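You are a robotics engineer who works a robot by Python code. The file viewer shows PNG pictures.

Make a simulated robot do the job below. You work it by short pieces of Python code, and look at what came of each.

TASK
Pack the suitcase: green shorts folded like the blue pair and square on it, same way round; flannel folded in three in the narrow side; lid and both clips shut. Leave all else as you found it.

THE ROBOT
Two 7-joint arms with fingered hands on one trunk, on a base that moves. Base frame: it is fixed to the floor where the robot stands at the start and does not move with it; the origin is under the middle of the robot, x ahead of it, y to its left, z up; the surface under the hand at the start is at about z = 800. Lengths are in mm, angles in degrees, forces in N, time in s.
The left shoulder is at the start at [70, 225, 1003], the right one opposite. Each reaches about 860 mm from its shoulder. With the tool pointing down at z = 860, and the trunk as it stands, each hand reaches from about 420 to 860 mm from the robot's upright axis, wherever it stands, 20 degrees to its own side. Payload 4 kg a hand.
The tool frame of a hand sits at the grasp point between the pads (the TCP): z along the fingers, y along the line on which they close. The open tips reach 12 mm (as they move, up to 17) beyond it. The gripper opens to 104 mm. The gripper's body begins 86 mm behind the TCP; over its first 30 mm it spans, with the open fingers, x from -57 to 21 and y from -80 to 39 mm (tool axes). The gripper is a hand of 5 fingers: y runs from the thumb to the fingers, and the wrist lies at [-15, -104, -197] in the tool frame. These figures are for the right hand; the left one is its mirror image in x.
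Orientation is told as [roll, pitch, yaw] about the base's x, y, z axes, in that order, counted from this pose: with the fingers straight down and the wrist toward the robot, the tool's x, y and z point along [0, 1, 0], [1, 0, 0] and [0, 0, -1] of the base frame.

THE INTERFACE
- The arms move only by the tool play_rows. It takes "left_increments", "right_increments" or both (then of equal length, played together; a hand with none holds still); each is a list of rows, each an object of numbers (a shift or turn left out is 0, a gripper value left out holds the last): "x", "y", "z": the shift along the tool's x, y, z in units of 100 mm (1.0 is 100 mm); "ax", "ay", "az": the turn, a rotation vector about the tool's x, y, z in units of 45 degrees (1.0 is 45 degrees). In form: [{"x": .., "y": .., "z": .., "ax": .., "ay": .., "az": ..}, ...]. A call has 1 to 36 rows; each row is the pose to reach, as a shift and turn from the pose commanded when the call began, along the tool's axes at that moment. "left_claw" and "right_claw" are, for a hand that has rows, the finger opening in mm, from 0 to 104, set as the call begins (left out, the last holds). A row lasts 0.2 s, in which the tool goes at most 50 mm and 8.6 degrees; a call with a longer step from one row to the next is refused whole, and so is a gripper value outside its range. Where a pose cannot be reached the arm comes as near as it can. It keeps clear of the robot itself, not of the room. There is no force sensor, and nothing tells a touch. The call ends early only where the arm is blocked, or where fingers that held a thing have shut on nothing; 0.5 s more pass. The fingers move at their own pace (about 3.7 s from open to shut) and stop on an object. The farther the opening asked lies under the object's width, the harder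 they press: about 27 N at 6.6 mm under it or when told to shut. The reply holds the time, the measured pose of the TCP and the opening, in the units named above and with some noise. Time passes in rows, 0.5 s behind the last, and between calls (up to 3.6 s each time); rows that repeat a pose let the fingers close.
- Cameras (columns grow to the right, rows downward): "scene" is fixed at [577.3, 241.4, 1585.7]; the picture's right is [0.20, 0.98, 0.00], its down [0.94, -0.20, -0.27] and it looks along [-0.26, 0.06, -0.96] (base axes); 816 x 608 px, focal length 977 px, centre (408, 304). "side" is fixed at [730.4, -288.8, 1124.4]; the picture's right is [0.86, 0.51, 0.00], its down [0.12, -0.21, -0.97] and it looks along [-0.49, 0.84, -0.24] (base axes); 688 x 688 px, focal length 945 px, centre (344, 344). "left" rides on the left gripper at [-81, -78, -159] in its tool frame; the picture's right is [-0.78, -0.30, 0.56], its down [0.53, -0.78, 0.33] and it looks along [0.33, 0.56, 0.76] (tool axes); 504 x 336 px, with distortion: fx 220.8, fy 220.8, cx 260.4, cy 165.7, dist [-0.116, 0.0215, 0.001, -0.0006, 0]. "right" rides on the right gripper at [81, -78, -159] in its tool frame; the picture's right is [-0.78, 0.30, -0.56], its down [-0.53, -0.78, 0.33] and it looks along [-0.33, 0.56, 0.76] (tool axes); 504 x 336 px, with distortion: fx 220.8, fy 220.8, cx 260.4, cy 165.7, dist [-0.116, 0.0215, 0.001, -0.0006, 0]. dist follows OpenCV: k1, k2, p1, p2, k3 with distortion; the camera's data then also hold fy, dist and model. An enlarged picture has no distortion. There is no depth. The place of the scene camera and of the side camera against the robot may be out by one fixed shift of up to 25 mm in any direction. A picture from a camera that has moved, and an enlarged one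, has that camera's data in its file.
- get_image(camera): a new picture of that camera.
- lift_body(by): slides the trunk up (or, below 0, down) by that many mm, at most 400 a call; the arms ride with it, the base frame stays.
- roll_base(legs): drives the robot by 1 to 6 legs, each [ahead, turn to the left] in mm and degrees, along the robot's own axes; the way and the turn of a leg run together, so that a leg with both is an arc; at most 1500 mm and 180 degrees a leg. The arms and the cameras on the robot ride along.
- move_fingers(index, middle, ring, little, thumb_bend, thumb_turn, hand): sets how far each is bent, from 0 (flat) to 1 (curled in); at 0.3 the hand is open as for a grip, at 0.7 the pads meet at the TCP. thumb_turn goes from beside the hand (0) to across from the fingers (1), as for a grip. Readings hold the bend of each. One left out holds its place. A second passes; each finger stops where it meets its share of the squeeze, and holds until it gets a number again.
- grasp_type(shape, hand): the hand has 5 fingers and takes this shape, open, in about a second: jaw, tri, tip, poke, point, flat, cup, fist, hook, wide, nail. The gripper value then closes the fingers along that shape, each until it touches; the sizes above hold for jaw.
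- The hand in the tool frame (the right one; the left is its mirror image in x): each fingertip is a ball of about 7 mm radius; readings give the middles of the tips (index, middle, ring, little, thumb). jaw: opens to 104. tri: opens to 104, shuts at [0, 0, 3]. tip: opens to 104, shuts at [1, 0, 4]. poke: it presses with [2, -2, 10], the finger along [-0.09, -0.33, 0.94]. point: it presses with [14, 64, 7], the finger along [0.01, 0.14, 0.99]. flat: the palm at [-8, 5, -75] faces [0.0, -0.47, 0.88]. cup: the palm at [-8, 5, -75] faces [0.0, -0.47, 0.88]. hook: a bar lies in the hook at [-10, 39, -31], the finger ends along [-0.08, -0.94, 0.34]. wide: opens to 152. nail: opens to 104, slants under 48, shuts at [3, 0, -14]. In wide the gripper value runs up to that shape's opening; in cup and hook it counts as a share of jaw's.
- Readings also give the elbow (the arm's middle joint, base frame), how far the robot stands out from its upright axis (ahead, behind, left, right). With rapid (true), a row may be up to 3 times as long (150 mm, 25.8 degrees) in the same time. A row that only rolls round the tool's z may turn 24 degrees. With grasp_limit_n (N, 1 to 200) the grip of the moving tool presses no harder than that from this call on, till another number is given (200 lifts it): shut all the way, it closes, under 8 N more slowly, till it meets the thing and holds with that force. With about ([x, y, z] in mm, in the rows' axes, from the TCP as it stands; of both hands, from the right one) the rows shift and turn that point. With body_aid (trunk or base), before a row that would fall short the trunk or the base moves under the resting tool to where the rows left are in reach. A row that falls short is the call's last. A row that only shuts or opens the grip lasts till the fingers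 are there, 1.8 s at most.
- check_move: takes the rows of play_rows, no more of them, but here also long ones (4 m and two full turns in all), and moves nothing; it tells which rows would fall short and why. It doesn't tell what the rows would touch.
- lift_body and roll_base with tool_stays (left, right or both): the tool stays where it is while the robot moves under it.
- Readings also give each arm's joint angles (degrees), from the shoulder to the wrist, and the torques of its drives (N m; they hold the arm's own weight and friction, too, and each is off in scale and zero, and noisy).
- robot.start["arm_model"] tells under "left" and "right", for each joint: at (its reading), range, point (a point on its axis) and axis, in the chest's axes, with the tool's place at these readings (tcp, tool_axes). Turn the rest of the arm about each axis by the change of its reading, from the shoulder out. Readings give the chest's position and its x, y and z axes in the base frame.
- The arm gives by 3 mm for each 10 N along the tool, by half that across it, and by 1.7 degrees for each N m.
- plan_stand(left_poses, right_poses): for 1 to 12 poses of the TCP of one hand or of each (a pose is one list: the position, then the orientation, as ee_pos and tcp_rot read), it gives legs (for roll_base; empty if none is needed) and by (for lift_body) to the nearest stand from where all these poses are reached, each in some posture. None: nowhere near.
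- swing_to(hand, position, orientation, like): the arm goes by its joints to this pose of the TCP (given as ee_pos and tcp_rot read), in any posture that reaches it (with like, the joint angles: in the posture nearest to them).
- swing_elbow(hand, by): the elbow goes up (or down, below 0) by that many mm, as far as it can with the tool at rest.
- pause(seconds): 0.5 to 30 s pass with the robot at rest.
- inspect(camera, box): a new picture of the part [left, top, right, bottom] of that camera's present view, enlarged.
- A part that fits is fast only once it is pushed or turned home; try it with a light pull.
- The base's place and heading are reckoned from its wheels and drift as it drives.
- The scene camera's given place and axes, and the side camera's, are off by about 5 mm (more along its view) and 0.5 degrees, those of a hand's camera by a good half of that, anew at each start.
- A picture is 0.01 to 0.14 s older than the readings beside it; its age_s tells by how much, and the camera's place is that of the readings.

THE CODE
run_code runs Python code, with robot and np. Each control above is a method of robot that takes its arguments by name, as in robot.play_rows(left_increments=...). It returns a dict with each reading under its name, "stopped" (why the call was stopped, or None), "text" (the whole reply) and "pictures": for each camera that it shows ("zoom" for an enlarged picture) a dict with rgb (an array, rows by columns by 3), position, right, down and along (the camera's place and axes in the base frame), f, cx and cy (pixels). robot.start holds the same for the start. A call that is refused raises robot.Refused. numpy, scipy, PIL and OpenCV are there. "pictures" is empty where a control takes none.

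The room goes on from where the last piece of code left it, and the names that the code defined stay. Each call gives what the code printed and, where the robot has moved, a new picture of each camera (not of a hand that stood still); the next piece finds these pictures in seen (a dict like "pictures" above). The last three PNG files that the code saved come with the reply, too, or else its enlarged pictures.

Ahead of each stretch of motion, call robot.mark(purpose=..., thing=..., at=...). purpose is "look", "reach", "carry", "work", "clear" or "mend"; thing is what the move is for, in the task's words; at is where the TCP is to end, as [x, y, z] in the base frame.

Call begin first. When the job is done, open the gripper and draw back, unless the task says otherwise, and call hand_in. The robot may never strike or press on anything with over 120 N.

Request:
begin()

```text
The code runs in /workdir/runs/start0.
time_s: 0.0
left_ee_pos: [342.9, 505.0, 1020.6]
left_tcp_rot: [-0.1, 0.1, -0.1]
left_grip_width: 103.8
left_shape: jaw
left_bend: [0.3, 0.3, 0.3, 0.3, 0.3, 0.97]
left_fingertips: [[-6.1, 58.0, 3.0], [11.2, 58.9, 3.9], [27.7, 60.2, 0.1], [42.5, 57.2, -18.9], [0.6, -59.4, 1.2]]
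left_joint angles: [-48.0, 80.2, 98.4, 109.6, 93.8, -102.9, 10.1]
left_joint torques: [2.39, 10.75, 5.34, -1.28, -0.15, 0.65, -0.01]
left_elbow: [41.0, 554.0, 981.0]
right_ee_pos: [504.6, 64.9, 1022.5]
right_tcp_rot: [-0.2, 0.1, 0.1]
right_grip_width: 103.8
right_shape: jaw
right_bend: [0.3, 0.3, 0.3, 0.3, 0.3, 0.97]
right_fingertips: [[5.8, 57.8, 3.1], [-10.7, 59.1, 3.9], [-27.6, 58.6, -0.2], [-42.1, 56.6, -18.7], [0.1, -58.8, 2.4]]
right_joint angles: [113.8, 7.5, -78.6, 89.9, -103.2, 99.5, -100.2]
right_joint torques: [15.91, 2.31, 6.71, -2.47, -0.78, -0.2, 0.2]
right_elbow: [370.0, -249.0, 1140.0]
trunk travel left (down, up): [-498.0, 442.0]
robot x, y, heading: [3.9, -0.9, -0.0]
stands out: [580.0, 270.0, 610.0, 310.0]
chest position: [0.1, 0.3, 1003.3]
chest axes: [[1.0, 0.0, -0.0001], [0.0, 1.0, -0.0002], [0.0001, 0.0002, 1.0]]
at 0 s; pictures: scene, right, left, side
```

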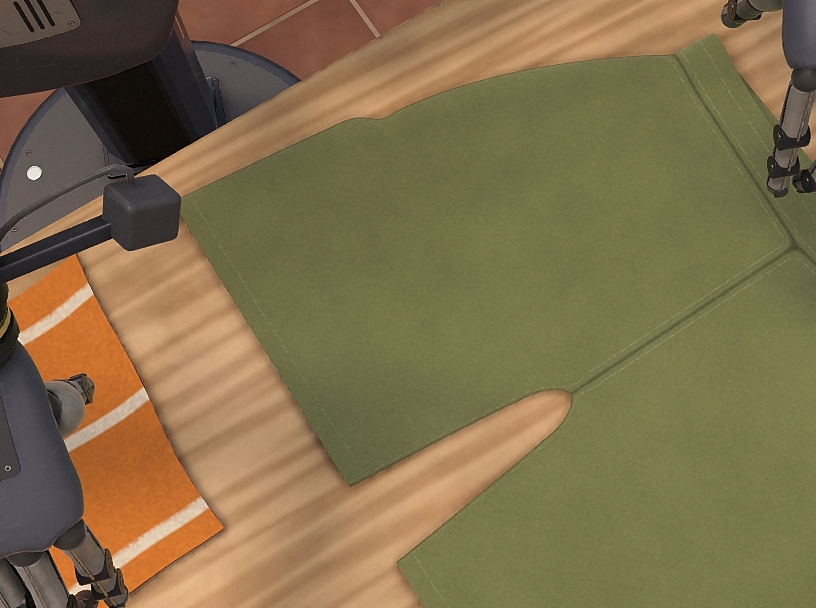

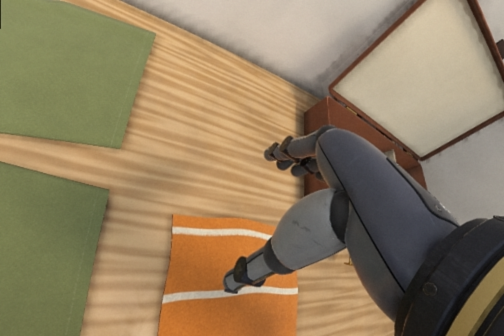

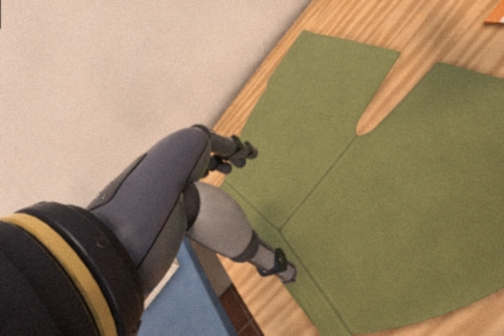

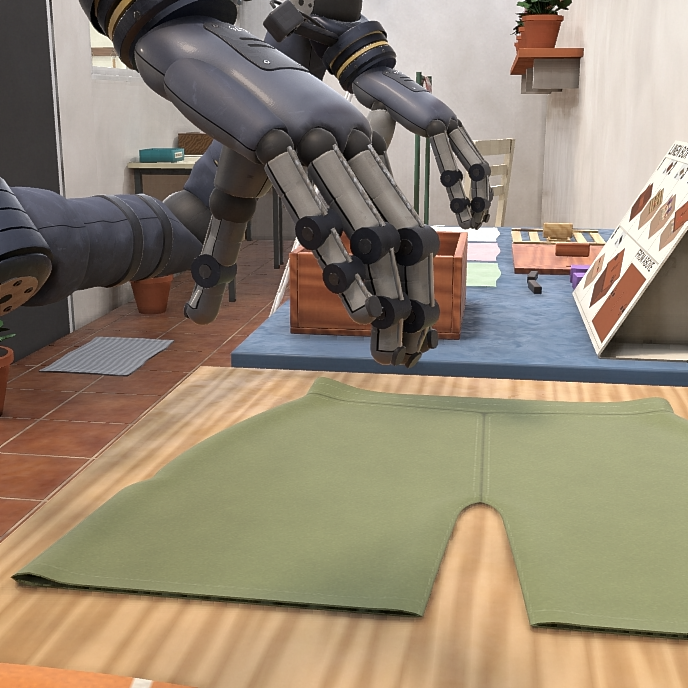

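```python
import json, os
s=robot.start
print(s.keys())
for k,v in s.items():
    if k not in('pictures','text'): print(k,v)
for k,p in s['pictures'].items():
    print(k,{a:(b if a!='rgb' else b.shape) for a,b in p.items()})
print(os.listdir('.'))
r=robot.inspect(camera='right',box=[252,0,504,200])
print(r.keys(), r['pictures'].keys(), r['text'])
print({a:(b if a!='rgb' else b.shape) for a,b in r['pictures']['zoom'].items()})
```

```text
dict_keys(['stopped', 'text', 'time_s', 'left_ee_pos', 'left_tcp_rot', 'left_grip_width', 'left_shape', 'left_bend', 'left_fingertips', 'left_joint angles', 'left_joint torques', 'left_elbow', 'right_ee_pos', 'right_tcp_rot', 'right_grip_width', 'right_shape', 'right_bend', 'right_fingertips', 'right_joint angles', 'right_joint torques', 'right_elbow', 'trunk travel left (down, up)', 'robot x, y, heading', 'stands out', 'chest position', 'chest axes', 'pictures', 'arm_model'])
stopped None
time_s 0.0
left_ee_pos [342.9, 505.0, 1020.6]
left_tcp_rot [-0.1, 0.1, -0.1]
left_grip_width 103.8
left_shape jaw
left_bend [0.3, 0.3, 0.3, 0.3, 0.3, 0.97]
left_fingertips [[-6.1, 58.0, 3.0], [11.2, 58.9, 3.9], [27.7, 60.2, 0.1], [42.5, 57.2, -18.9], [0.6, -59.4, 1.2]]
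left_joint angles [-48.0, 80.2, 98.4, 109.6, 93.8, -102.9, 10.1]
left_joint torques [2.39, 10.75, 5.34, -1.28, -0.15, 0.65, -0.01]
left_elbow [41.0, 554.0, 981.0]
right_ee_pos [504.6, 64.9, 1022.5]
right_tcp_rot [-0.2, 0.1, 0.1]
right_grip_width 103.8
right_shape jaw
right_bend [0.3, 0.3, 0.3, 0.3, 0.3, 0.97]
right_fingertips [[5.8, 57.8, 3.1], [-10.7, 59.1, 3.9], [-27.6, 58.6, -0.2], [-42.1, 56.6, -18.7], [0.1, -58.8, 2.4]]
right_joint angles [113.8, 7.5, -78.6, 89.9, -103.2, 99.5, -100.2]
right_joint torques [15.91, 2.31, 6.71, -2.47, -0.78, -0.2, 0.2]
right_elbow [370.0, -249.0, 1140.0]
trunk travel left (down, up) [-498.0, 442.0]
robot x, y, heading [3.9, -0.9, -0.0]
stands out [580.0, 270.0, 610.0, 310.0]
chest position [0.1, 0.3, 1003.3]
chest axes [[1.0, 0.0, -0.0001], [0.0, 1.0, -0.0002], [0.0001, 0.0002, 1.0]]
arm_model {'left': {'at': [-47.96, 80.2, 98.42, 109.59, 93.84, -102.93, 10.13], 'range': [[-66.0, 170.0], [-23.0, 147.0], [-147.0, 147.0], [2.0, 144.0], [-164.0, 164.0], [-115.0, 115.0], [-172.0, 172.0]], 'point': [[69.9, 154.8, 0.1], [69.9, 224.8, 0.1], [57.3, 322.3, -11.1], [40.7, 553.3, -22.2], [105.2, 556.0, 55.7], [238.4, 519.7, 215.0], [271.5, 519.7, 171.1]], 'axis': [[0.0, -1.0, -0.0002], [0.6697, 0.0002, -0.7426], [0.1264, -0.9854, 0.1138], [0.7697, 0.0251, -0.638], [-0.632, 0.1718, -0.7557], [-0.142, -0.9843, -0.1051], [-0.6011, 0.0014, 0.7992]], 'slides': [False, False, False, False, False, False, False], 'tcp': [342.6, 504.5, 17.7], 'tool_axes': [[0.0015, 1.0, -0.0006], [1.0, -0.0015, -0.0009], [-0.0009, -0.0006, -1.0]]}, 'right': {'at': [113.77, 7.48, -78.59, 89.89, -103.23, 99.46, -100.18], 'range': [[-66.0, 170.0], [-23.0, 147.0], [-147.0, 147.0], [2.0, 144.0], [-164.0, 164.0], [-115.0, 115.0], [-172.0, 172.0]], 'point': [[69.9, -155.2, 0.0],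 [69.9, -225.2, 0.0], [159.7, -238.1, 39.6], [370.0, -248.8, 136.6], [392.0, -155.1, 167.7], [400.2, 49.7, 216.9], [433.2, 49.7, 172.9]], 'axis': [[0.0, -1.0, -0.0002], [0.4031, 0.0002, -0.9151], [0.9074, -0.1303, 0.3996], [-0.4187, -0.1963, 0.8866], [0.0388, 0.9716, 0.2334], [-0.7874, 0.1736, -0.5915], [0.6005, -0.001, -0.7996]], 'slides': [False, False, False, False, False, False, False], 'tcp': [504.3, 64.4, 19.4], 'tool_axes': [[-0.002, 1.0, -0.0027], [1.0, 0.002, -0.0017], [-0.0016, -0.0027, -1.0]]}}
scene {'position': array([ 577.3,  241.4, 1585.7]), 'right': array([0.2049, 0.9788, 0.    ]), 'down': array([ 0.9426, -0.1974, -0.2694]), 'along': array([-0.2637,  0.0552, -0.963 ]), 'f': 977.4, 'cx': 408.0, 'cy': 304.0, 'age_s': 0.036, 'rgb': (608, 816, 3)}
right {'position': array([ 427.3,  146.1, 1181.2]), 'right': array([ 0.2982, -0.7734,  0.5595]), 'down': array([-0.7762, -0.5377, -0.3293]), 'along': array([ 0.5555, -0.3359, -0.7606]), 'f': 220.8, 'cx': 260.4, 'cy': 165.7, 'fy': 220.8, 'dist': array([-0.116 ,  0.0215,  0.001 , -0.0006,  0.    ]), 'model': 'radial', 'age_s': 0.027, 'rgb': (336, 504, 3)}
left {'position': array([ 265.6,  424.7, 1180.4]), 'right': array([-0.2975, -0.7767, -0.5552]), 'down': array([-0.7762,  0.5354, -0.3328]), 'along': array([ 0.5558,  0.332 , -0.7622]), 'f': 220.8, 'cx': 260.4, 'cy': 165.7, 'fy': 220.8, 'dist': array([-0.116 ,  0.0215,  0.001 , -0.0006,  0.    ]), 'model': 'radial', 'age_s': 0.028, 'rgb': (336, 504, 3)}
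side {'position': array([ 730.4, -288.8, 1124.4]), 'right': array([0.8626, 0.5058, 0.    ]), 'down': array([ 0.1237, -0.211 , -0.9696]), 'along': array([-0.4904,  0.8364, -0.2446]), 'f': 945.1, 'cx': 344.0, 'cy': 344.0, 'age_s': 0.025, 'rgb': (688, 688, 3)}
['now.json', '.link', '.new', '.mark', '.shown', 'printed.txt', 'pics']
dict_keys(['stopped', 'text', '1.40 times; it has an f, cx and cy of its own', 'pictures']) dict_keys(['zoom']) 1.40 times; it has an f, cx and cy of its own
{'position': array([ 427.3,  146.1, 1181.2]), 'right': array([ 0.2982, -0.7734,  0.5595]), 'down': array([-0.7762, -0.5377, -0.3293]), 'along': array([ 0.5555, -0.3359, -0.7606]), 'f': 309.2, 'cx': 72.7, 'cy': 276.8, 'age_s': 0.027, 'rgb': (332, 504, 3)}
at 0 s; pictures: 002_zoom.png
```

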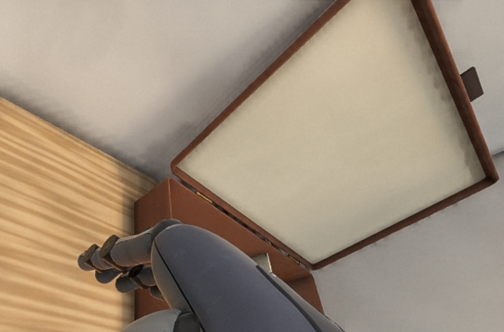

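```python
import cv2
from PIL import Image
from scipy.spatial.transform import Rotation as Rot
np.set_printoptions(precision=1,suppress=True,linewidth=160)
def proj(p,P):
    P=np.asarray(P,float); d=P-p['position']
    z=d@p['along']; x=(d@p['right'])/z; y=(d@p['down'])/z
    if 'dist' in p and p['dist'] is not None:
        k1,k2,p1,p2,k3=p['dist']; r2=x*x+y*y; g=1+k1*r2+k2*r2**2+k3*r2**3
        x,y=x*g+2*p1*x*y+p2*(r2+2*x*x), y*g+p1*(r2+2*y*y)+2*p2*x*y
    u=p['f']*x+p['cx']; v=p.get('fy',p['f'])*y+p['cy']
    u=np.where(z>1,u,-1e4); v=np.where(z>1,v,-1e4)
    return np.stack([u,v],-1)
def ray(p,u,v):
    x=(u-p['cx'])/p['f']; y=(v-p['cy'])/p.get('fy',p['f'])
    if 'dist' in p and p['dist'] is not None:
        k1,k2,p1,p2,k3=p['dist']; x0,y0=x,y
        for _ in range(50):
            r2=x*x+y*y; g=1+k1*r2+k2*r2**2+k3*r2**3
            x,y=(x0-(2*p1*x*y+p2*(r2+2*x*x)))/g,(y0-(p1*(r2+2*y*y)+2*p2*x*y))/g
    d=p['along']+x*p['right']+y*p['down']
    return d/np.linalg.norm(d)
def onz(p,u,v,z=800):
    d=ray(p,u,v); return p['position']+d*(z-p['position'][2])/d[2]
def tri(obs):
    A=np.zeros((3,3)); b=np.zeros(3)
    for p,u,v in obs:
        d=ray(p,u,v); M=np.eye(3)-np.outer(d,d); A+=M; b+=M@p['position']
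    X=np.linalg.solve(A,b)
    res=[float(np.linalg.norm(np.cross(ray(p,u,v),X-p['position']))) for p,u,v in obs]
    return X,np.round(res,1)
def save(img,name,scale=1):
    im=Image.fromarray(np.ascontiguousarray(img).astype(np.uint8))
    if scale!=1: im=im.resize((int(im.width*scale),int(im.height*scale)),Image.BICUBIC)
    im.save(name)
def ortho(p,z=800,xr=(0,1200),yr=(-900,800),s=2):
    # image up = +x, image left = +y
    xs=np.arange(xr[1],xr[0],-s); ys=np.arange(yr[1],yr[0],-s)
    X,Y=np.meshgrid(xs,ys,indexing='ij'); P=np.stack([X,Y,np.full_like(X,z,dtype=float)],-1).astype(float)
    uv=proj(p,P).astype(np.float32)
    im=cv2.remap(np.ascontiguousarray(p['rgb']),uv[...,0],uv[...,1],cv2.INTER_LINEAR)
    for x in range(xr[0],xr[1],100):
        r=int((xr[1]-x)/s); cv2.line(im,(0,r),(im.shape[1],r),(90,90,255),1); cv2.putText(im,str(x),(2,r-2),0,0.4,(255,255,255),1)
    for y in range(yr[0],yr[1],100):
        c=int((yr[1]-y)/s); cv2.line(im,(c,0),(c,im.shape[0]),(90,90,255),1); cv2.putText(im,str(y),(c+2,12),0,0.4,(255,255,255),1)
    return im
P0=robot.start['pictures']
for k in ['scene','right','left']:
    save(ortho(P0[k]),f'o_{k}.png')
```

```text
at 0 s; pictures: o_scene.png, o_right.png, o_left.png
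```

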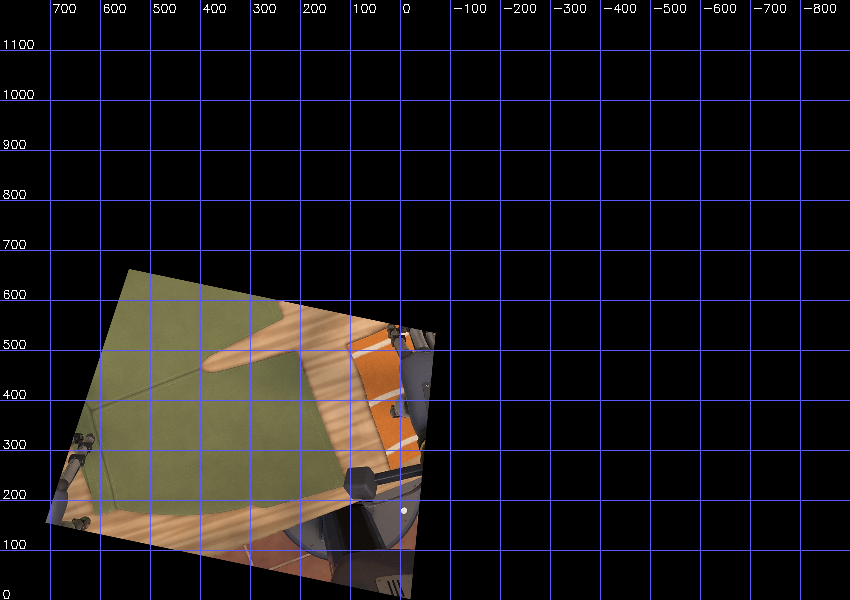

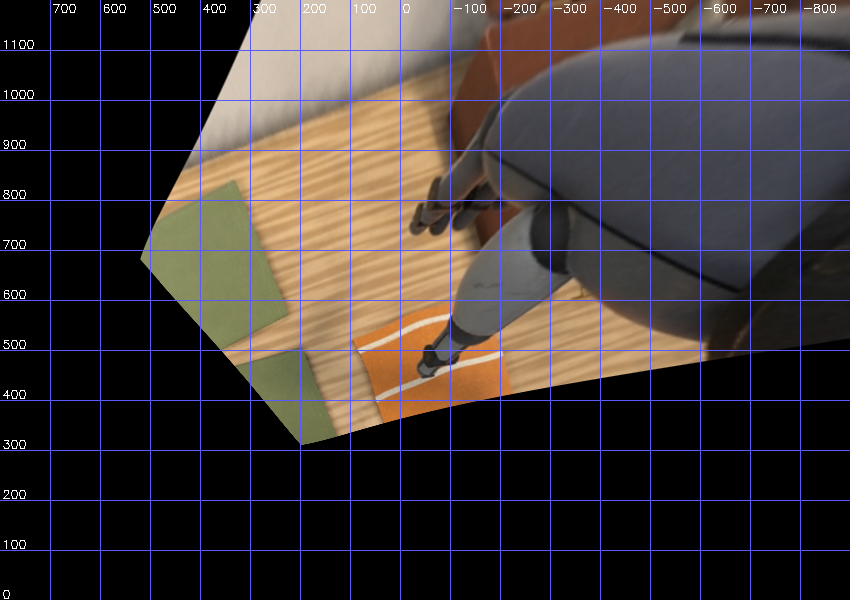

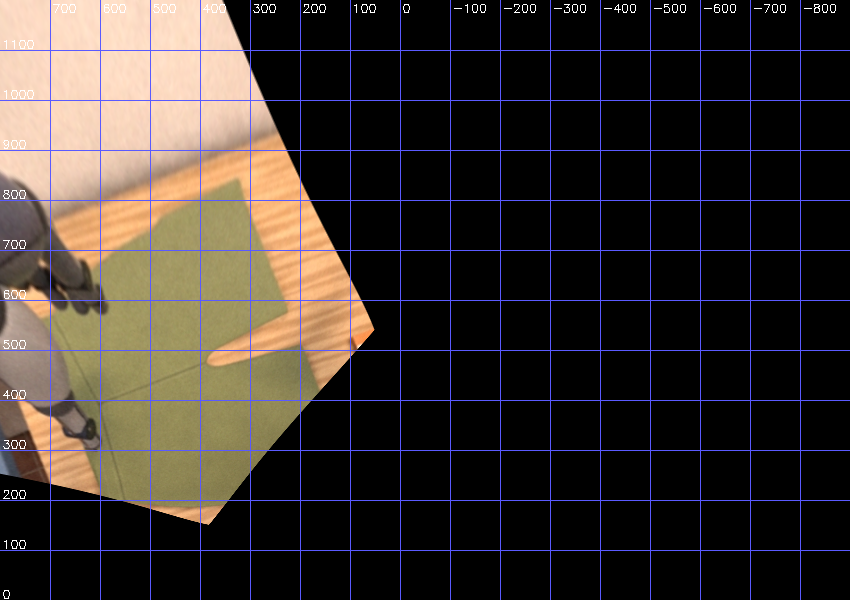

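```python
z1=robot.inspect(camera='side',box=[0,480,240,688])['pictures']['zoom']
z2=robot.inspect(camera='side',box=[260,340,520,520])['pictures']['zoom']
z3=robot.inspect(camera='side',box=[380,480,688,688])['pictures']['zoom']
S,D,L,Rr=P0['scene'],P0['side'],P0['left'],P0['right']
print('near hem outer',tri([(S,180,199),(D,13,577)]))
print('near hem inner',tri([(S,350,485),(D,423,613),(Rr,109,189),(L,438,62)]))
print('far hem inner',tri([(S,397,562),(D,530,624),(Rr,121,148),(L,402,52)]))
print('crotch',tri([(S,571,394),(D,483,502),(L,358,135)]))
print('waist near',tri([(S,714,33),(D,319,378)]))
print('far hem outer',tri([(Rr,155,33),(L,303,31)]))
print('hand cams only',tri([(Rr,109,189),(L,438,62)]),tri([(Rr,121,148),(L,402,52)]))
print('fixed only',tri([(S,350,485),(D,423,613)]),tri([(S,397,562),(D,530,624)]))
```

```text
near hem outer (array([230. , 112.8, 804.7]), array([2.5, 2.5]))
near hem inner (array([501.9, 204.2, 810.9]), array([7.3, 2.1, 7.9, 1.1]))
far hem inner (array([565.8, 227.8, 810.6]), array([7.8, 3.2, 8.2, 0.9]))
crotch (array([465.9, 392. , 811.6]), array([6.2, 3.5, 4.8]))
waist near (array([178.1, 599.8, 819.7]), array([1.8, 1.8]))
far hem outer (array([831.9, 328.6, 805.7]), array([1.8, 1.8]))
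hand cams only (array([508. , 198.8, 800.9]), array([0.9, 0.9])) (array([574.1, 222.9, 800.4]), array([0.6, 0.6]))
fixed only (array([498.2, 210.6, 807. ]), array([1.3, 1.3])) (array([562.3, 234.8, 805.9]), array([2.1, 2.1]))
at 0 s; pictures: 003_zoom.png, 004_zoom.png, 005_zoom.png
```

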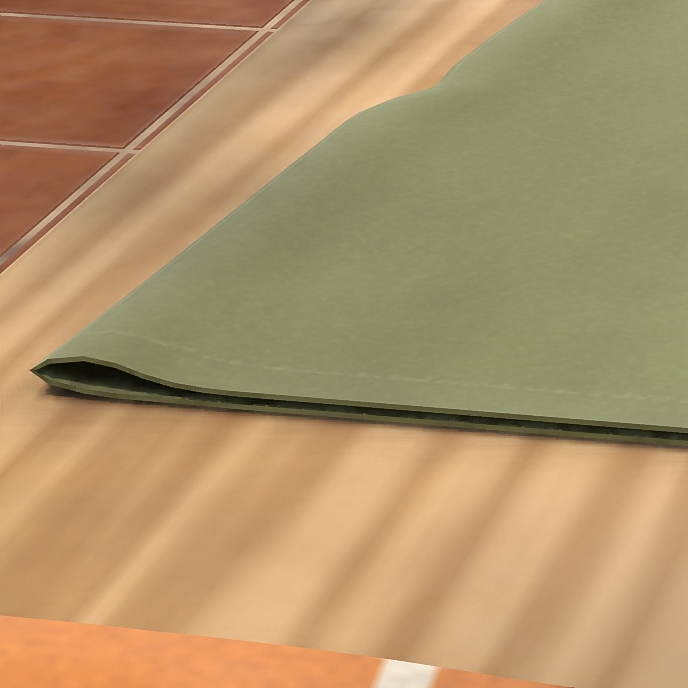

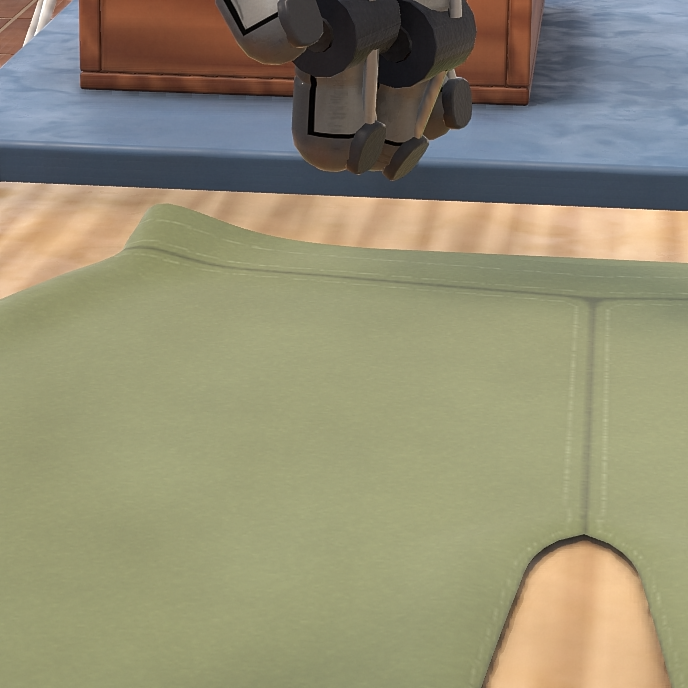

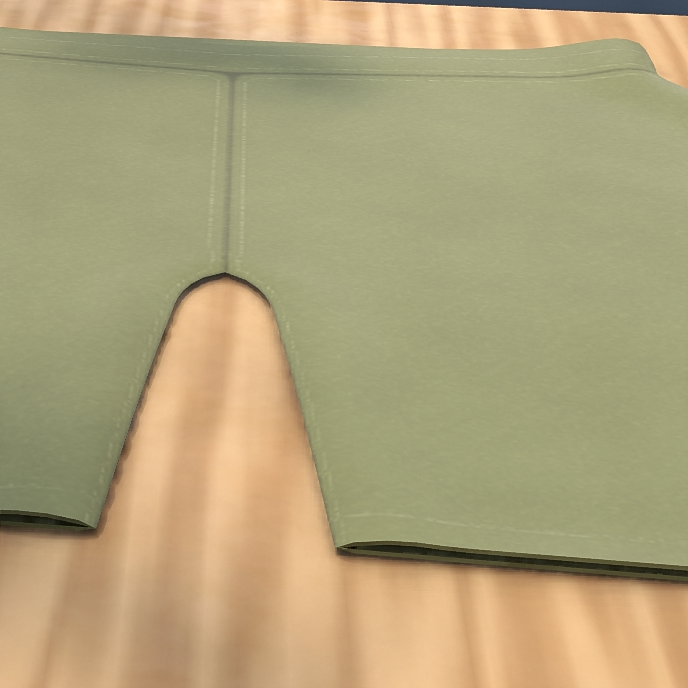

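```python
TH=np.radians(20.0)
eu=np.array([np.cos(TH),np.sin(TH),0]); ev=np.array([-np.sin(TH),np.cos(TH),0]); ez=np.array([0,0,1.])
def T(P): P=np.asarray(P,float); return np.stack([P@eu,P@ev,P[...,2]],-1)
def B(u,v,z): return u*eu+v*ev+z*ez
Z=dict(Rr); Z.pop('dist'); Z.update(f=309.2,fy=309.2,cx=72.7,cy=276.8)
a=onz(Z,135,202); print('back left bottom',a,T(a), T(onz(Z,133,310)))
for z in (880,900,920,940):
    print(z,T(onz(Z,170,177,z)),T(onz(Z,310,272,z)))
print('table edge',T(onz(S,5,253)),T(onz(S,440,2)))
print('table back',T(onz(Rr,125,0)),T(onz(Rr,300,88)))
print('table left',T(onz(D,200,366)),T(onz(D,687,387)))
R0=np.array([[0,1,0],[1,0,0],[0,0,-1.]]).T
def RM(r,p,y): return Rot.from_euler('xyz',[r,p,y],degrees=True).as_matrix()@R0
def RPY(R): return Rot.from_matrix(R@R0.T).as_euler('xyz',degrees=True)
state={'last':robot.start}
cmd={h:[np.array(robot.start[h+'_ee_pos'],float),RM(*robot.start[h+'_tcp_rot'])] for h in('left','right')}
def sync(r=None,hands=('left','right')):
    r=r or state['last']; state['last']=r
    for h in hands: cmd[h]=[np.array(r[h+'_ee_pos'],float),RM(*r[h+'_tcp_rot'])]
def rows_from(h,poses):
    p0,Ra=cmd[h]; out=[]
    for p,R in poses:
        d=Ra.T@(np.asarray(p)-p0)/100; w=Rot.from_matrix(Ra.T@R).as_rotvec(degrees=True)/45
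        out.append(dict(x=float(d[0]),y=float(d[1]),z=float(d[2]),ax=float(w[0]),ay=float(w[1]),az=float(w[2])))
    return out
def slerp(Ra,Rb,t): return Ra@Rot.from_rotvec(Rot.from_matrix(Ra.T@Rb).as_rotvec()*t).as_matrix()
def ang(Ra,Rb): return np.degrees(np.linalg.norm(Rot.from_matrix(Ra.T@Rb).as_rotvec()))
def line(a,b,n=None,step=40,astep=7.5):
    pa,Ra=a; pb,Rb=b; pa=np.asarray(pa,float); pb=np.asarray(pb,float)
    if n is None: n=max(1,int(np.ceil(max(np.linalg.norm(pb-pa)/step,ang(Ra,Rb)/astep))))
    return [(pa+(pb-pa)*(i/n),slerp(Ra,Rb,i/n)) for i in range(1,n+1)]
def brief(r):
    print('t',r['time_s'],'stopped',r['stopped'],'base',r.get('robot x, y, heading'),'chest',r.get('chest position'))
    for h in('left','right'):
        print(' ',h,r[h+'_ee_pos'],'T',T(r[h+'_ee_pos']),r[h+'_tcp_rot'],'w',r[h+'_grip_width'],'q',r[h+'_joint angles'],'elb',r[h+'_elbow'])
def check(left=None,right=None):
    kw={}
    if left: kw['left_increments']=rows_from('left',left)
    if right: kw['right_increments']=rows_from('right',right)
    r=robot.check_move(**kw); print(r['text']); return r
def play(left=None,right=None,show=True,**kw):
    if left: kw['left_increments']=rows_from('left',left)
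    if right: kw['right_increments']=rows_from('right',right)
    r=robot.play_rows(**kw); state['last']=r
    if left: cmd['left']=[np.array(left[-1][0],float),left[-1][1]]
    if right: cmd['right']=[np.array(right[-1][0],float),right[-1][1]]
    if show: brief(r)
    for h,ps in(('left',left),('right',right)):
        if ps:
            e=np.array(r[h+'_ee_pos'])-cmd[h][0]; ea=ang(RM(*r[h+'_tcp_rot']),cmd[h][1])
            if show or np.linalg.norm(e)>5: print('  err',h,e,round(ea,1))
    if r['stopped'] or 'short' in r['text']: print(r['text'][:700])
    return r
tgt=(B(520,-640,1170),RM(0,0,0))
print(tgt[0])
check(right=line(cmd['right'],tgt))
```

```text
back left bottom [966.3 -96.5 800. ] [ 875.  -421.2  800. ] [ 624.7 -393.5  800. ]
880 [ 896.7 -442.8  880. ] [  851.8 -1059.9   880. ]
900 [ 867.1 -414.   900. ] [ 825.2 -990.1  900. ]
920 [ 837.5 -385.2  920. ] [ 798.6 -920.4  920. ]
940 [ 808.  -356.4  940. ] [ 772.  -850.6  940. ]
table edge [ 220.1 -121.1  800. ] [210.2 321.3 800. ]
table back [963.9 107.8 800. ] [ 972.3 -412.   800. ]
table left [194.7 596.6 800. ] [794.6 611.6 800. ]
[ 707.5 -423.6 1170. ]
right hand would fall short: row 12, 13, 14 (row 12: joint 7 at its end (1 is at the shoulder); short by 13.0 mm and 0.0 degrees; the last pose is in reach with the trunk moved by 100.0 mm; with body_aid the robot looks for a place from which the rows are in reach)
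right fingertips at the last pose, as now bent (base frame): [[765.0, -418.0, 1167.0], [766.0, -435.0, 1166.0], [766.0, -452.0, 1170.0], [764.0, -467.0, 1189.0], [648.0, -424.0, 1168.0]]
at 0 s; pictures: scene, side
```

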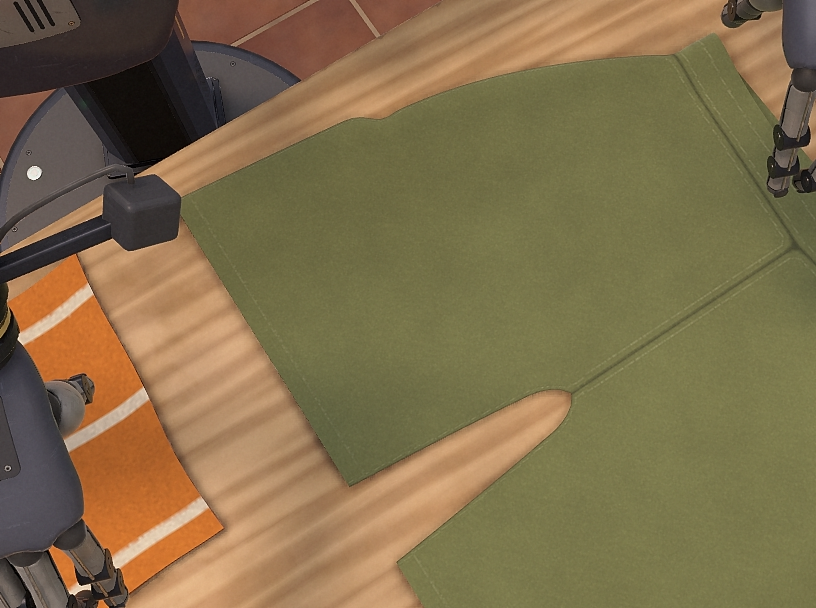

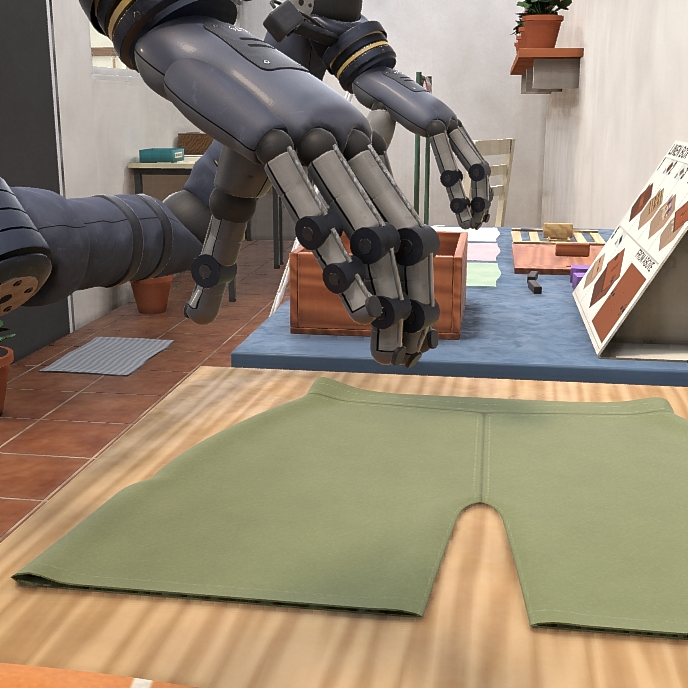

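```python
TH=np.radians(21.2)
eu=np.array([np.cos(TH),np.sin(TH),0]); ev=np.array([-np.sin(TH),np.cos(TH),0])
AM=robot.start['arm_model']
from scipy.optimize import least_squares
def fk(h,q):
    m=AM[h]; R=np.eye(3); t=np.zeros(3); pts=[]; axs=[]
    for i in range(7):
        a=np.array(m['axis'][i]); a=a/np.linalg.norm(a); p=np.array(m['point'][i])
        pts.append(R@p+t); axs.append(R@a)
        th=np.radians(q[i]-m['at'][i]); K=np.array([[0,-a[2],a[1]],[a[2],0,-a[0]],[-a[1],a[0],0]])
        Ri=np.eye(3)+np.sin(th)*K+(1-np.cos(th))*K@K
        t=R@(p-Ri@p)+t; R=R@Ri
    return R@np.array(m['tcp'])+t, R@np.array(m['tool_axes']).T, np.array(pts), np.array(axs)
def chest_of(r=None):
    r=r or state['last']; return np.array(r['chest position'],float), np.array(r['chest axes'],float).T
def mkchest(x,y,hd,z): return np.array([x,y,z],float), Rot.from_euler('z',hd,degrees=True).as_matrix()
def ik(h,p,R,q0,chest=None,it=60,center=0.02):
    c,C=chest or chest_of(); pt=C.T@(np.asarray(p)-c); Rt=C.T@R
    rg=np.array(AM[h]['range']); q=np.array(q0,float); mid=rg.mean(1); half=(rg[:,1]-rg[:,0])/2
    for k in range(it):
        x,Rx,pts,axs=fk(h,q)
        e=np.r_[(pt-x)/300,Rot.from_matrix(Rt@Rx.T).as_rotvec()]
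        J=np.r_[np.cross(axs,x-pts).T/300,axs.T]
        Jp=J.T@np.linalg.inv(J@J.T+1e-3*np.eye(6))
        dq=np.degrees(Jp@e); n=(q-mid)/half
        if k<it-8: dq+=(np.eye(7)-Jp@J)@(-n**5*200*center)
        s=np.abs(dq).max()
        if s>15: dq*=15/s
        q=np.clip(q+dq,rg[:,0]+1,rg[:,1]-1)
        if center==0 and np.linalg.norm(e)<1e-4: break
    x,Rx,pts,axs=fk(h,q)
    return q,np.linalg.norm(pt-x),ang(Rt,Rx),C@pts[3]+c,float(np.min(np.minimum(q-rg[:,0],rg[:,1]-q)))
def track(h,poses,q0=None,chest=None,verbose=True):
    q=np.array(q0 if q0 is not None else state['last'][h+'_joint angles'],float); worst=(0,0,999)
    for p,R in poses:
        q,ep,ea,el,mg=ik(h,p,R,q,chest,it=20)
        worst=(max(worst[0],ep),max(worst[1],ea),min(worst[2],mg))
    if verbose: print(h,'q',q,'worst',np.round(worst,1),'elbow',el)
    return q,worst
def campose(h,p,R):
    s=1 if h=='right' else -1
    return dict(position=np.asarray(p)+R@np.array([81*s,-78,-159.]),right=R@np.array([-0.775,0.298*s,-0.558*s]),down=R@np.array([-0.536*s,-0.777,0.331]),along=R@np.array([-0.334*s,0.556,0.761]),f=220.8,fy=220.8,cx=260.4,cy=165.7,dist=Rr['dist'])
box=np.array([B(u,v,900) for u,v in[(500,-420),(870,-420),(870,-990),(500,-990)]])
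for tp,rp in[(B(470,-620,1130),(0,0,-10)),(B(470,-620,1130),(0,0,-25)),(B(450,-560,1130),(0,0,-25)),(B(500,-600,1130),(0,0,-35))]:
    t=(tp,RM(*rp)); print(tp,rp); track('right',line(cmd['right'],t)); print(proj(campose('right',*t),box).round().tolist())
```

```text
[ 662.4 -408.1 1130. ] (0, 0, -10)
right q [ 125.1   37.4  -94.    42.   -93.2   86.3 -167. ] worst [0. 0. 5.] elbow [ 295.2 -409.3 1159.9]
[[37.0, 220.0], [77.0, 22.0], [295.0, 90.0], [322.0, 204.0]]
[ 662.4 -408.1 1130. ] (0, 0, -25)
right q [ 126.8   35.7  -99.    44.2  -97.7   88.3 -150.8] worst [ 0.   0.  19.7] elbow [ 295.6 -401.5 1168.2]
[[31.0, 262.0], [-5.0, 28.0], [262.0, 59.0], [310.0, 171.0]]
[ 622.1 -359.4 1130. ] (0, 0, -25)
right q [ 130.8   41.   -99.9   63.6  -96.8   92.7 -137.5] worst [ 0.   0.  19.5] elbow [ 270.4 -426.6 1172. ]
[[80.0, 231.0], [44.0, 26.0], [274.0, 56.0], [320.0, 160.0]]
[ 683.1 -378.6 1130. ] (0, 0, -35)
right q [ 125.7   26.9 -102.3   36.1  -99.4   89.9 -141.7] worst [ 0.   0.  19.5] elbow [ 318.5 -357.  1176.7]
[[64.0, 301.0], [-47.0, 59.0], [246.0, 48.0], [308.0, 157.0]]
at 0 s; pictures: none, as the robot has not moved
```

```python
t=(B(470,-630,1130),RM(0,0,-25))
ps=line(cmd['right'],t,step=42)
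r=robot.check_move(right_increments=rows_from('right',ps)); print(r['text'][:300])
if 'short' not in r['text']:
    robot.mark(purpose='look',thing='blue pair in the suitcase',at=t[0].tolist())
    r=play(right=ps)
```

```text
every row is in reach
right fingertips at the last pose, as now bent (base frame): [[721.0, -437.0, 1127.0], [715.0, -453.0, 1126.0], [708.0, -468.0, 1130.0], [699.0, -481.0, 1149.0], [613.0, -393.0, 1128.0]]
t 3.2 stopped None base [3.9, -0.9, -0.0] chest [-0.1, -0.0, 1003.0]
  left [342.8, 505.0, 1020.5] T [ 502.2  346.9 1020.5] [-0.1, 0.1, -0.1] w 103.8 q [-48.0, 80.2, 98.4, 109.5, 93.8, -102.9, 10.1] elb [41.0, 554.0, 981.0]
  right [665.7, -418.3, 1129.8] T [ 469.4 -630.7 1129.8] [0.1, 0.0, -25.0] w 103.8 q [121.4, 35.2, -84.9, 41.0, -108.7, 91.8, -154.2] elb [309.0, -398.9, 1151.0]
  err right [-0.3 -0.9 -0.2] 0.1
at 3 s; pictures: scene, right, side
```

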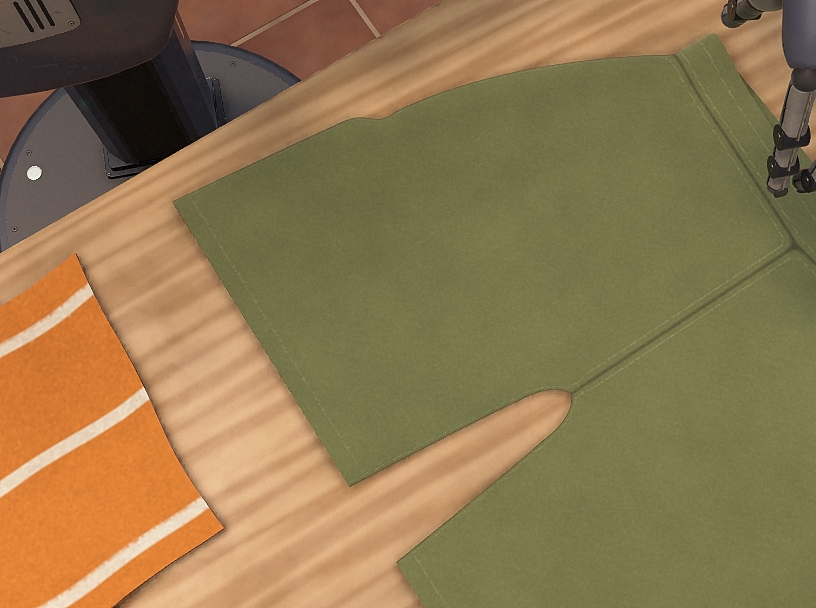

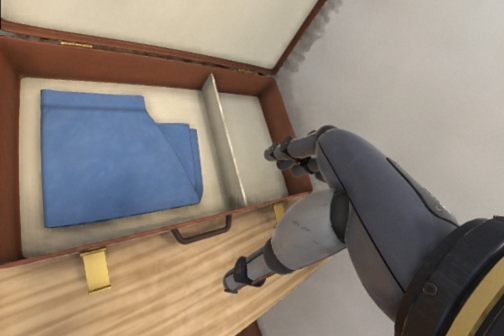

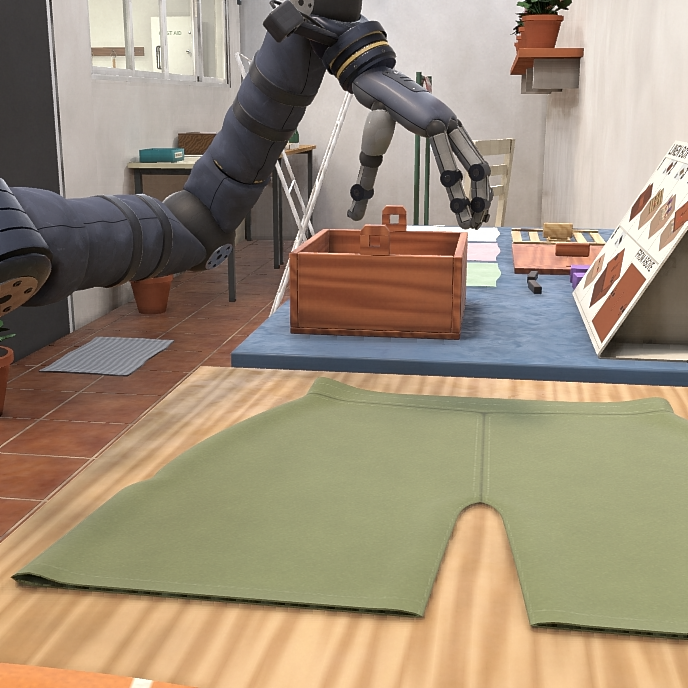

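```python
P1=dict(seen)
za=robot.inspect(camera='right',box=[20,70,230,240])['pictures']['zoom']
zb=robot.inspect(camera='right',box=[120,80,220,220])['pictures']['zoom']
def orthoT(p,z=800,ur=(150,1000),vr=(-1100,700),s=2,grid=100,gl=True):
    us=np.arange(ur[1],ur[0],-s); vs=np.arange(vr[1],vr[0],-s)
    U,V=np.meshgrid(us,vs,indexing='ij'); P=U[...,None]*eu+V[...,None]*ev+z*ez
    uv=proj(p,P).astype(np.float32)
    im=cv2.remap(np.ascontiguousarray(p['rgb']),uv[...,0],uv[...,1],cv2.INTER_CUBIC)
    ov=im.copy()
    for x in range(int(np.ceil(ur[0]/grid)*grid),ur[1],grid):
        r=int((ur[1]-x)/s); cv2.line(ov,(0,r),(im.shape[1],r),(255,255,255),1); cv2.putText(im,str(x),(2,r-2),0,0.4,(255,255,0),1)
    for y in range(int(np.ceil(vr[0]/grid)*grid),vr[1],grid):
        c=int((vr[1]-y)/s); cv2.line(ov,(c,0),(c,im.shape[0]),(255,255,255),1); cv2.putText(im,str(y),(c+2,12),0,0.4,(255,255,0),1)
    return cv2.addWeighted(im,0.75,ov,0.25,0) if gl else im
save(za['rgb'],'a.png',2); save(zb['rgb'],'b.png',2.5)
save(orthoT(P1['right'],820,(350,950),(-1100,-350),0.75,50),'c.png')
```

```text
at 3 s; pictures: a.png, b.png, c.png
```

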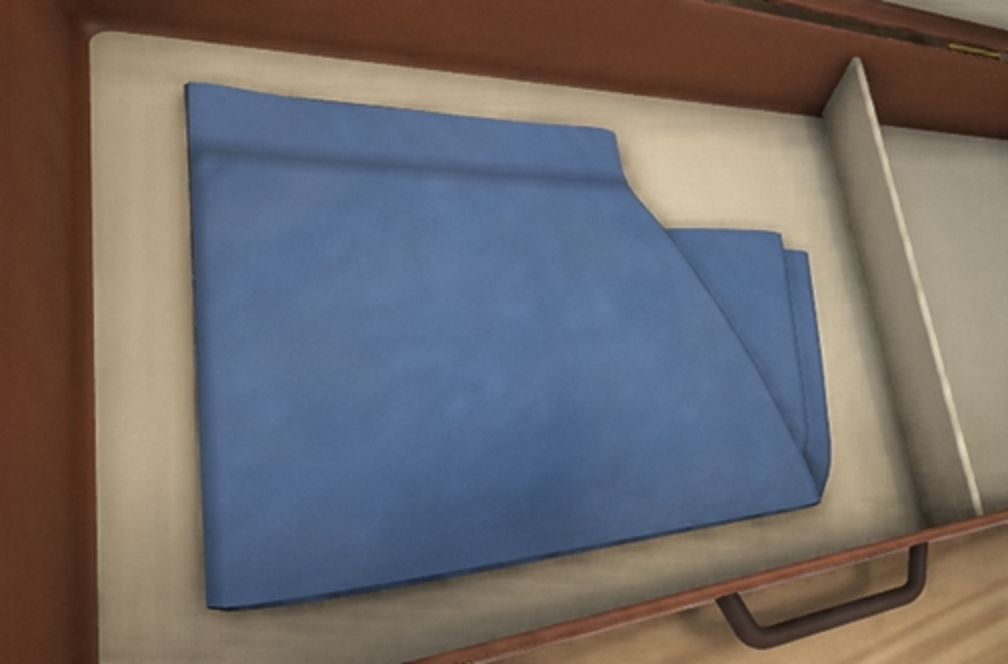

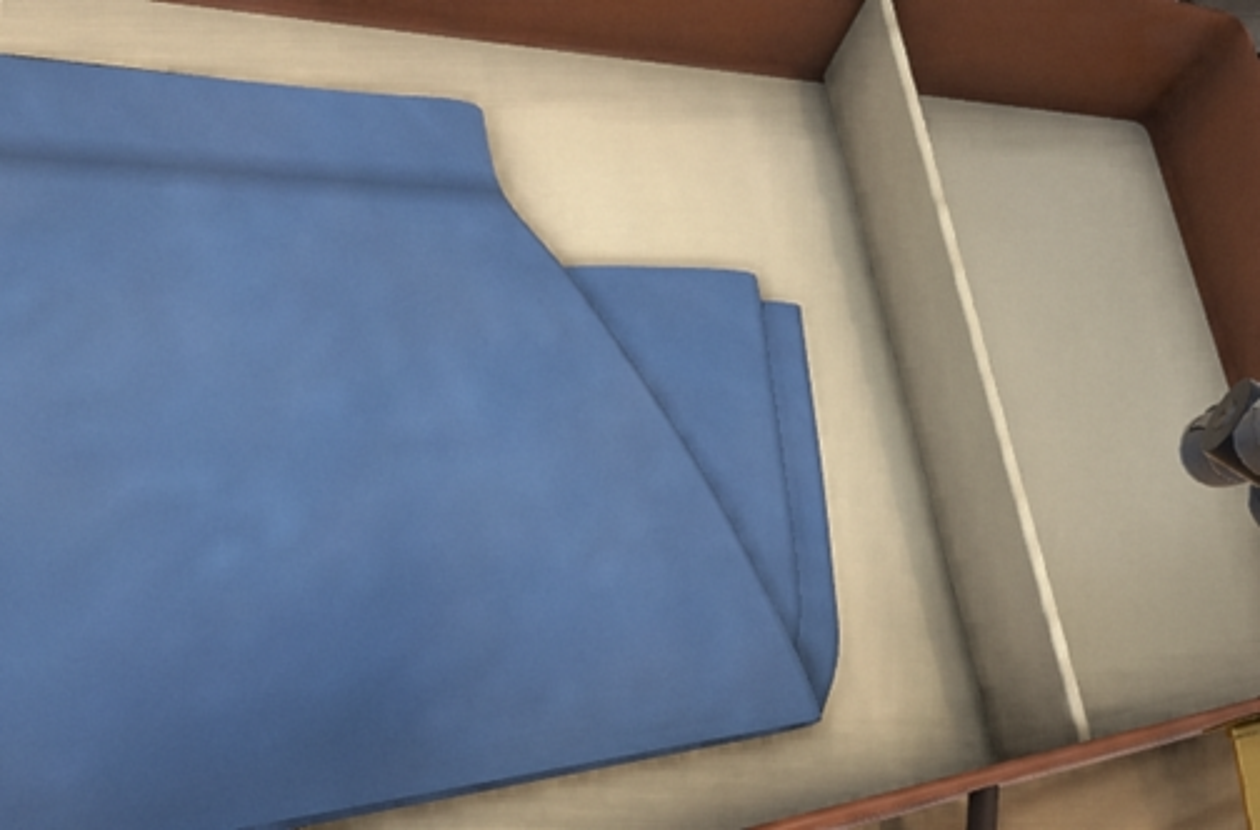

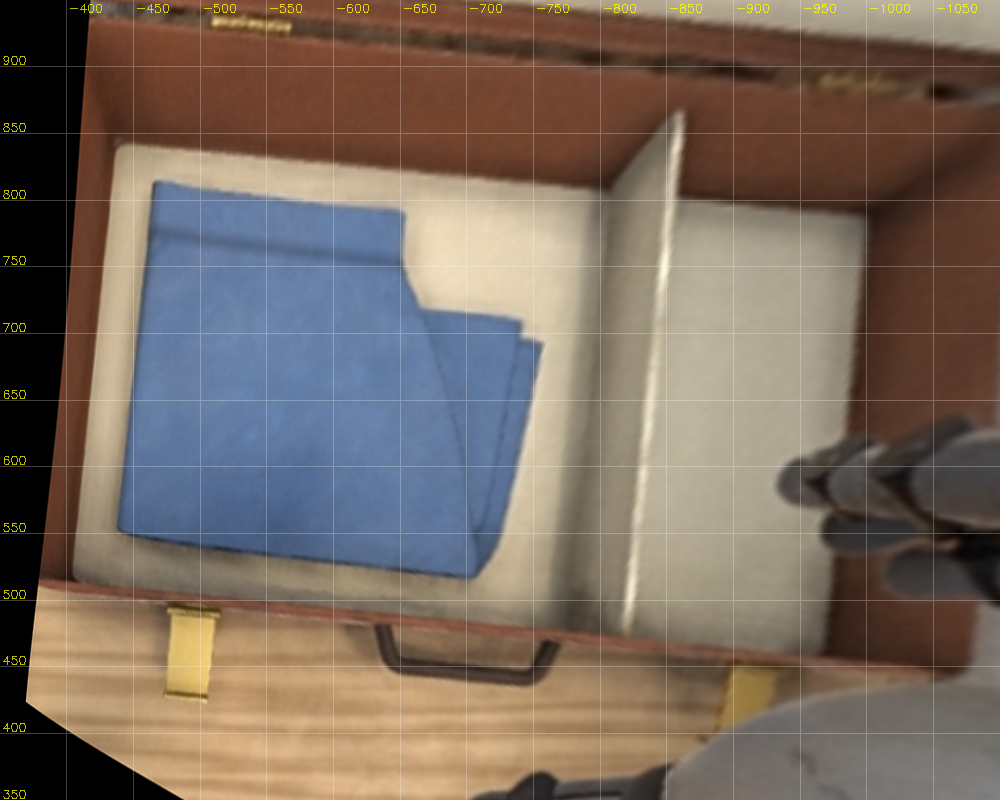

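```python
import time
S1=P1['scene']; D1=P1['side']; R1=P1['right']
off=np.array([10.5,-12,-3.])
def fx(p):
    q=dict(p); q['position']=p['position']+off; return q
a=orthoT(fx(S1),805,(150,1000),(-450,650),1.25,50); b=orthoT(P0['left'],805,(150,1000),(-450,650),1.25,50); c=orthoT(P0['right'],803,(150,1000),(-450,650),1.25,50)
save(a,'a.png'); save(b,'b.png'); save(c,'c.png')
for n,uv in dict(hem_out=(173,202),hem_in=(350,486),farhem_in=(397,562),crotch=(571,393),waist=(714,33),band=(676,55),bandmid=(793,246),fl_near=(77,254),fl_far=(223,529)).items():
    print(n,T(onz(fx(S1),*uv,806 if 'fl' not in n else 802)))
for n,uv in dict(waist_far=(670,400),band_far=(675,412),waist_mid=(487,397),bandmid=(486,412)).items(): print(n,T(onz(fx(D1),*uv,812)))
for n,uv in dict(fl_farleft=(173,214),fl_farright=(297,221),fl_right=(298,320),farhem_out=(156,33),farhem_in=(121,149),hem_in=(109,189)).items(): print(n,T(onz(P0['right'],*uv,802)))
```

```text
hem_out [264.4   1.3 806. ]
hem_in [548.3   0.8 806. ]
farhem_in [616.8   0.4 806. ]
crotch [582.6 189.2 806. ]
waist [386.9 486.5 806. ]
band [385.9 444.6 806. ]
bandmid [582.5 418.2 806. ]
fl_near [259.4 -89.4 802. ]
fl_far [521.9 -99.8 802. ]
waist_far [774.6 473.8 812. ]
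band_far [772.7 431.6 812. ]
waist_mid [578.7 453.1 812. ]
bandmid [578.4 400.2 812. ]
fl_farleft [519.8 -99.7 802. ]
fl_farright [ 534.1 -376.6  802. ]
fl_right [ 331.5 -365.9  802. ]
farhem_out [902.9   4.2 802. ]
farhem_in [612.8  -0.4 802. ]
hem_in [544.4   1.4 802. ]
at 3 s; pictures: a.png, b.png, c.png
```

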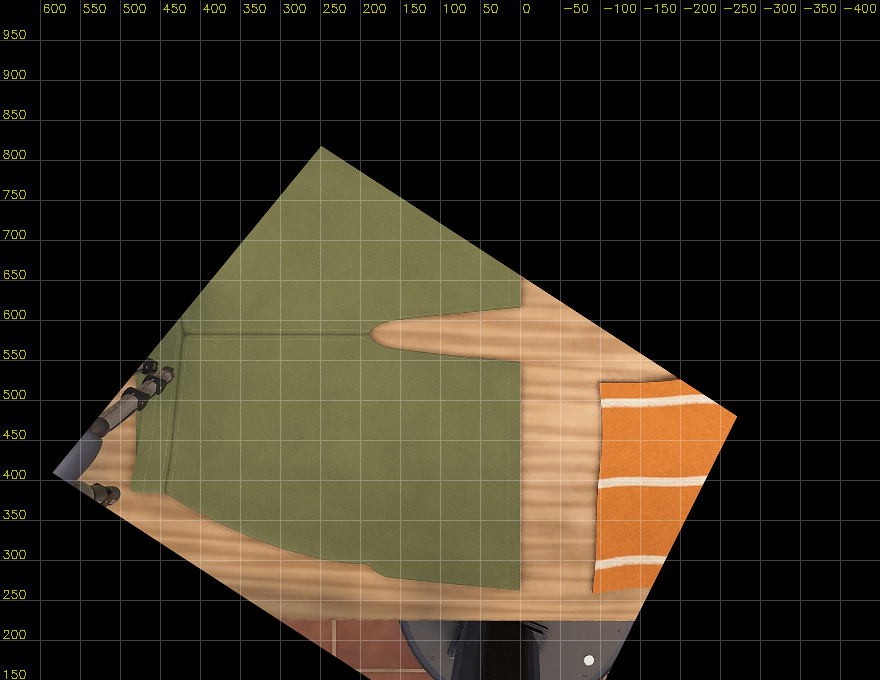

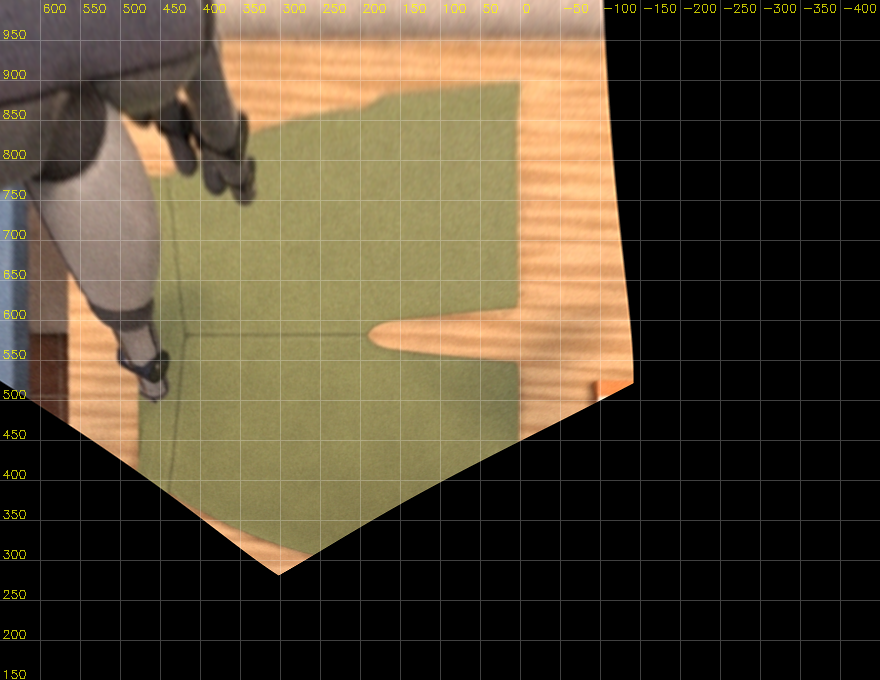

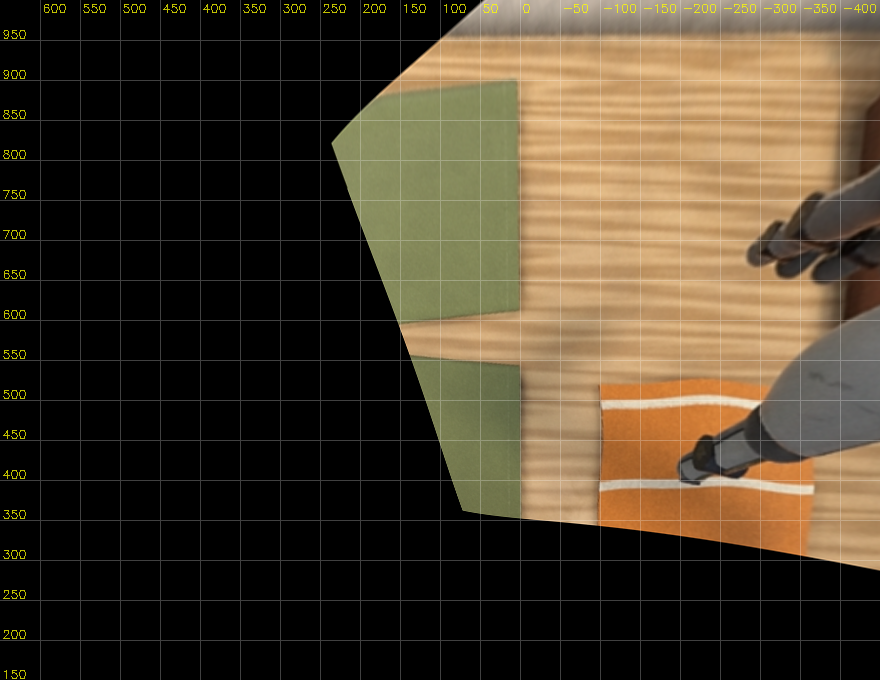

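```python
zc=robot.inspect(camera='right',box=[60,230,140,305])['pictures']['zoom']
zd=robot.inspect(camera='right',box=[0,0,340,140])['pictures']['zoom']
ze=robot.inspect(camera='right',box=[230,150,340,260])['pictures']['zoom']
save(zc['rgb'],'a.png',1.6); save(zd['rgb'],'b.png',2.2); save(P0['right']['rgb'][0:280,280:504],'c.png',4)
print(T(R1['position']),T(P0['right']['position']))
print('crate',T(onz(fx(D1),290,334)),T(onz(fx(D1),462,338)),'nb table',T(onz(fx(D1),231,352)))
```

```text
[ 474.1 -518.8 1288.8] [ 451.2  -18.3 1181.2]
crate [291.8 755.3 800. ] [539.2 770.7 800. ] nb table [235.6 641.6 800. ]
at 3 s; pictures: a.png, b.png, c.png
```

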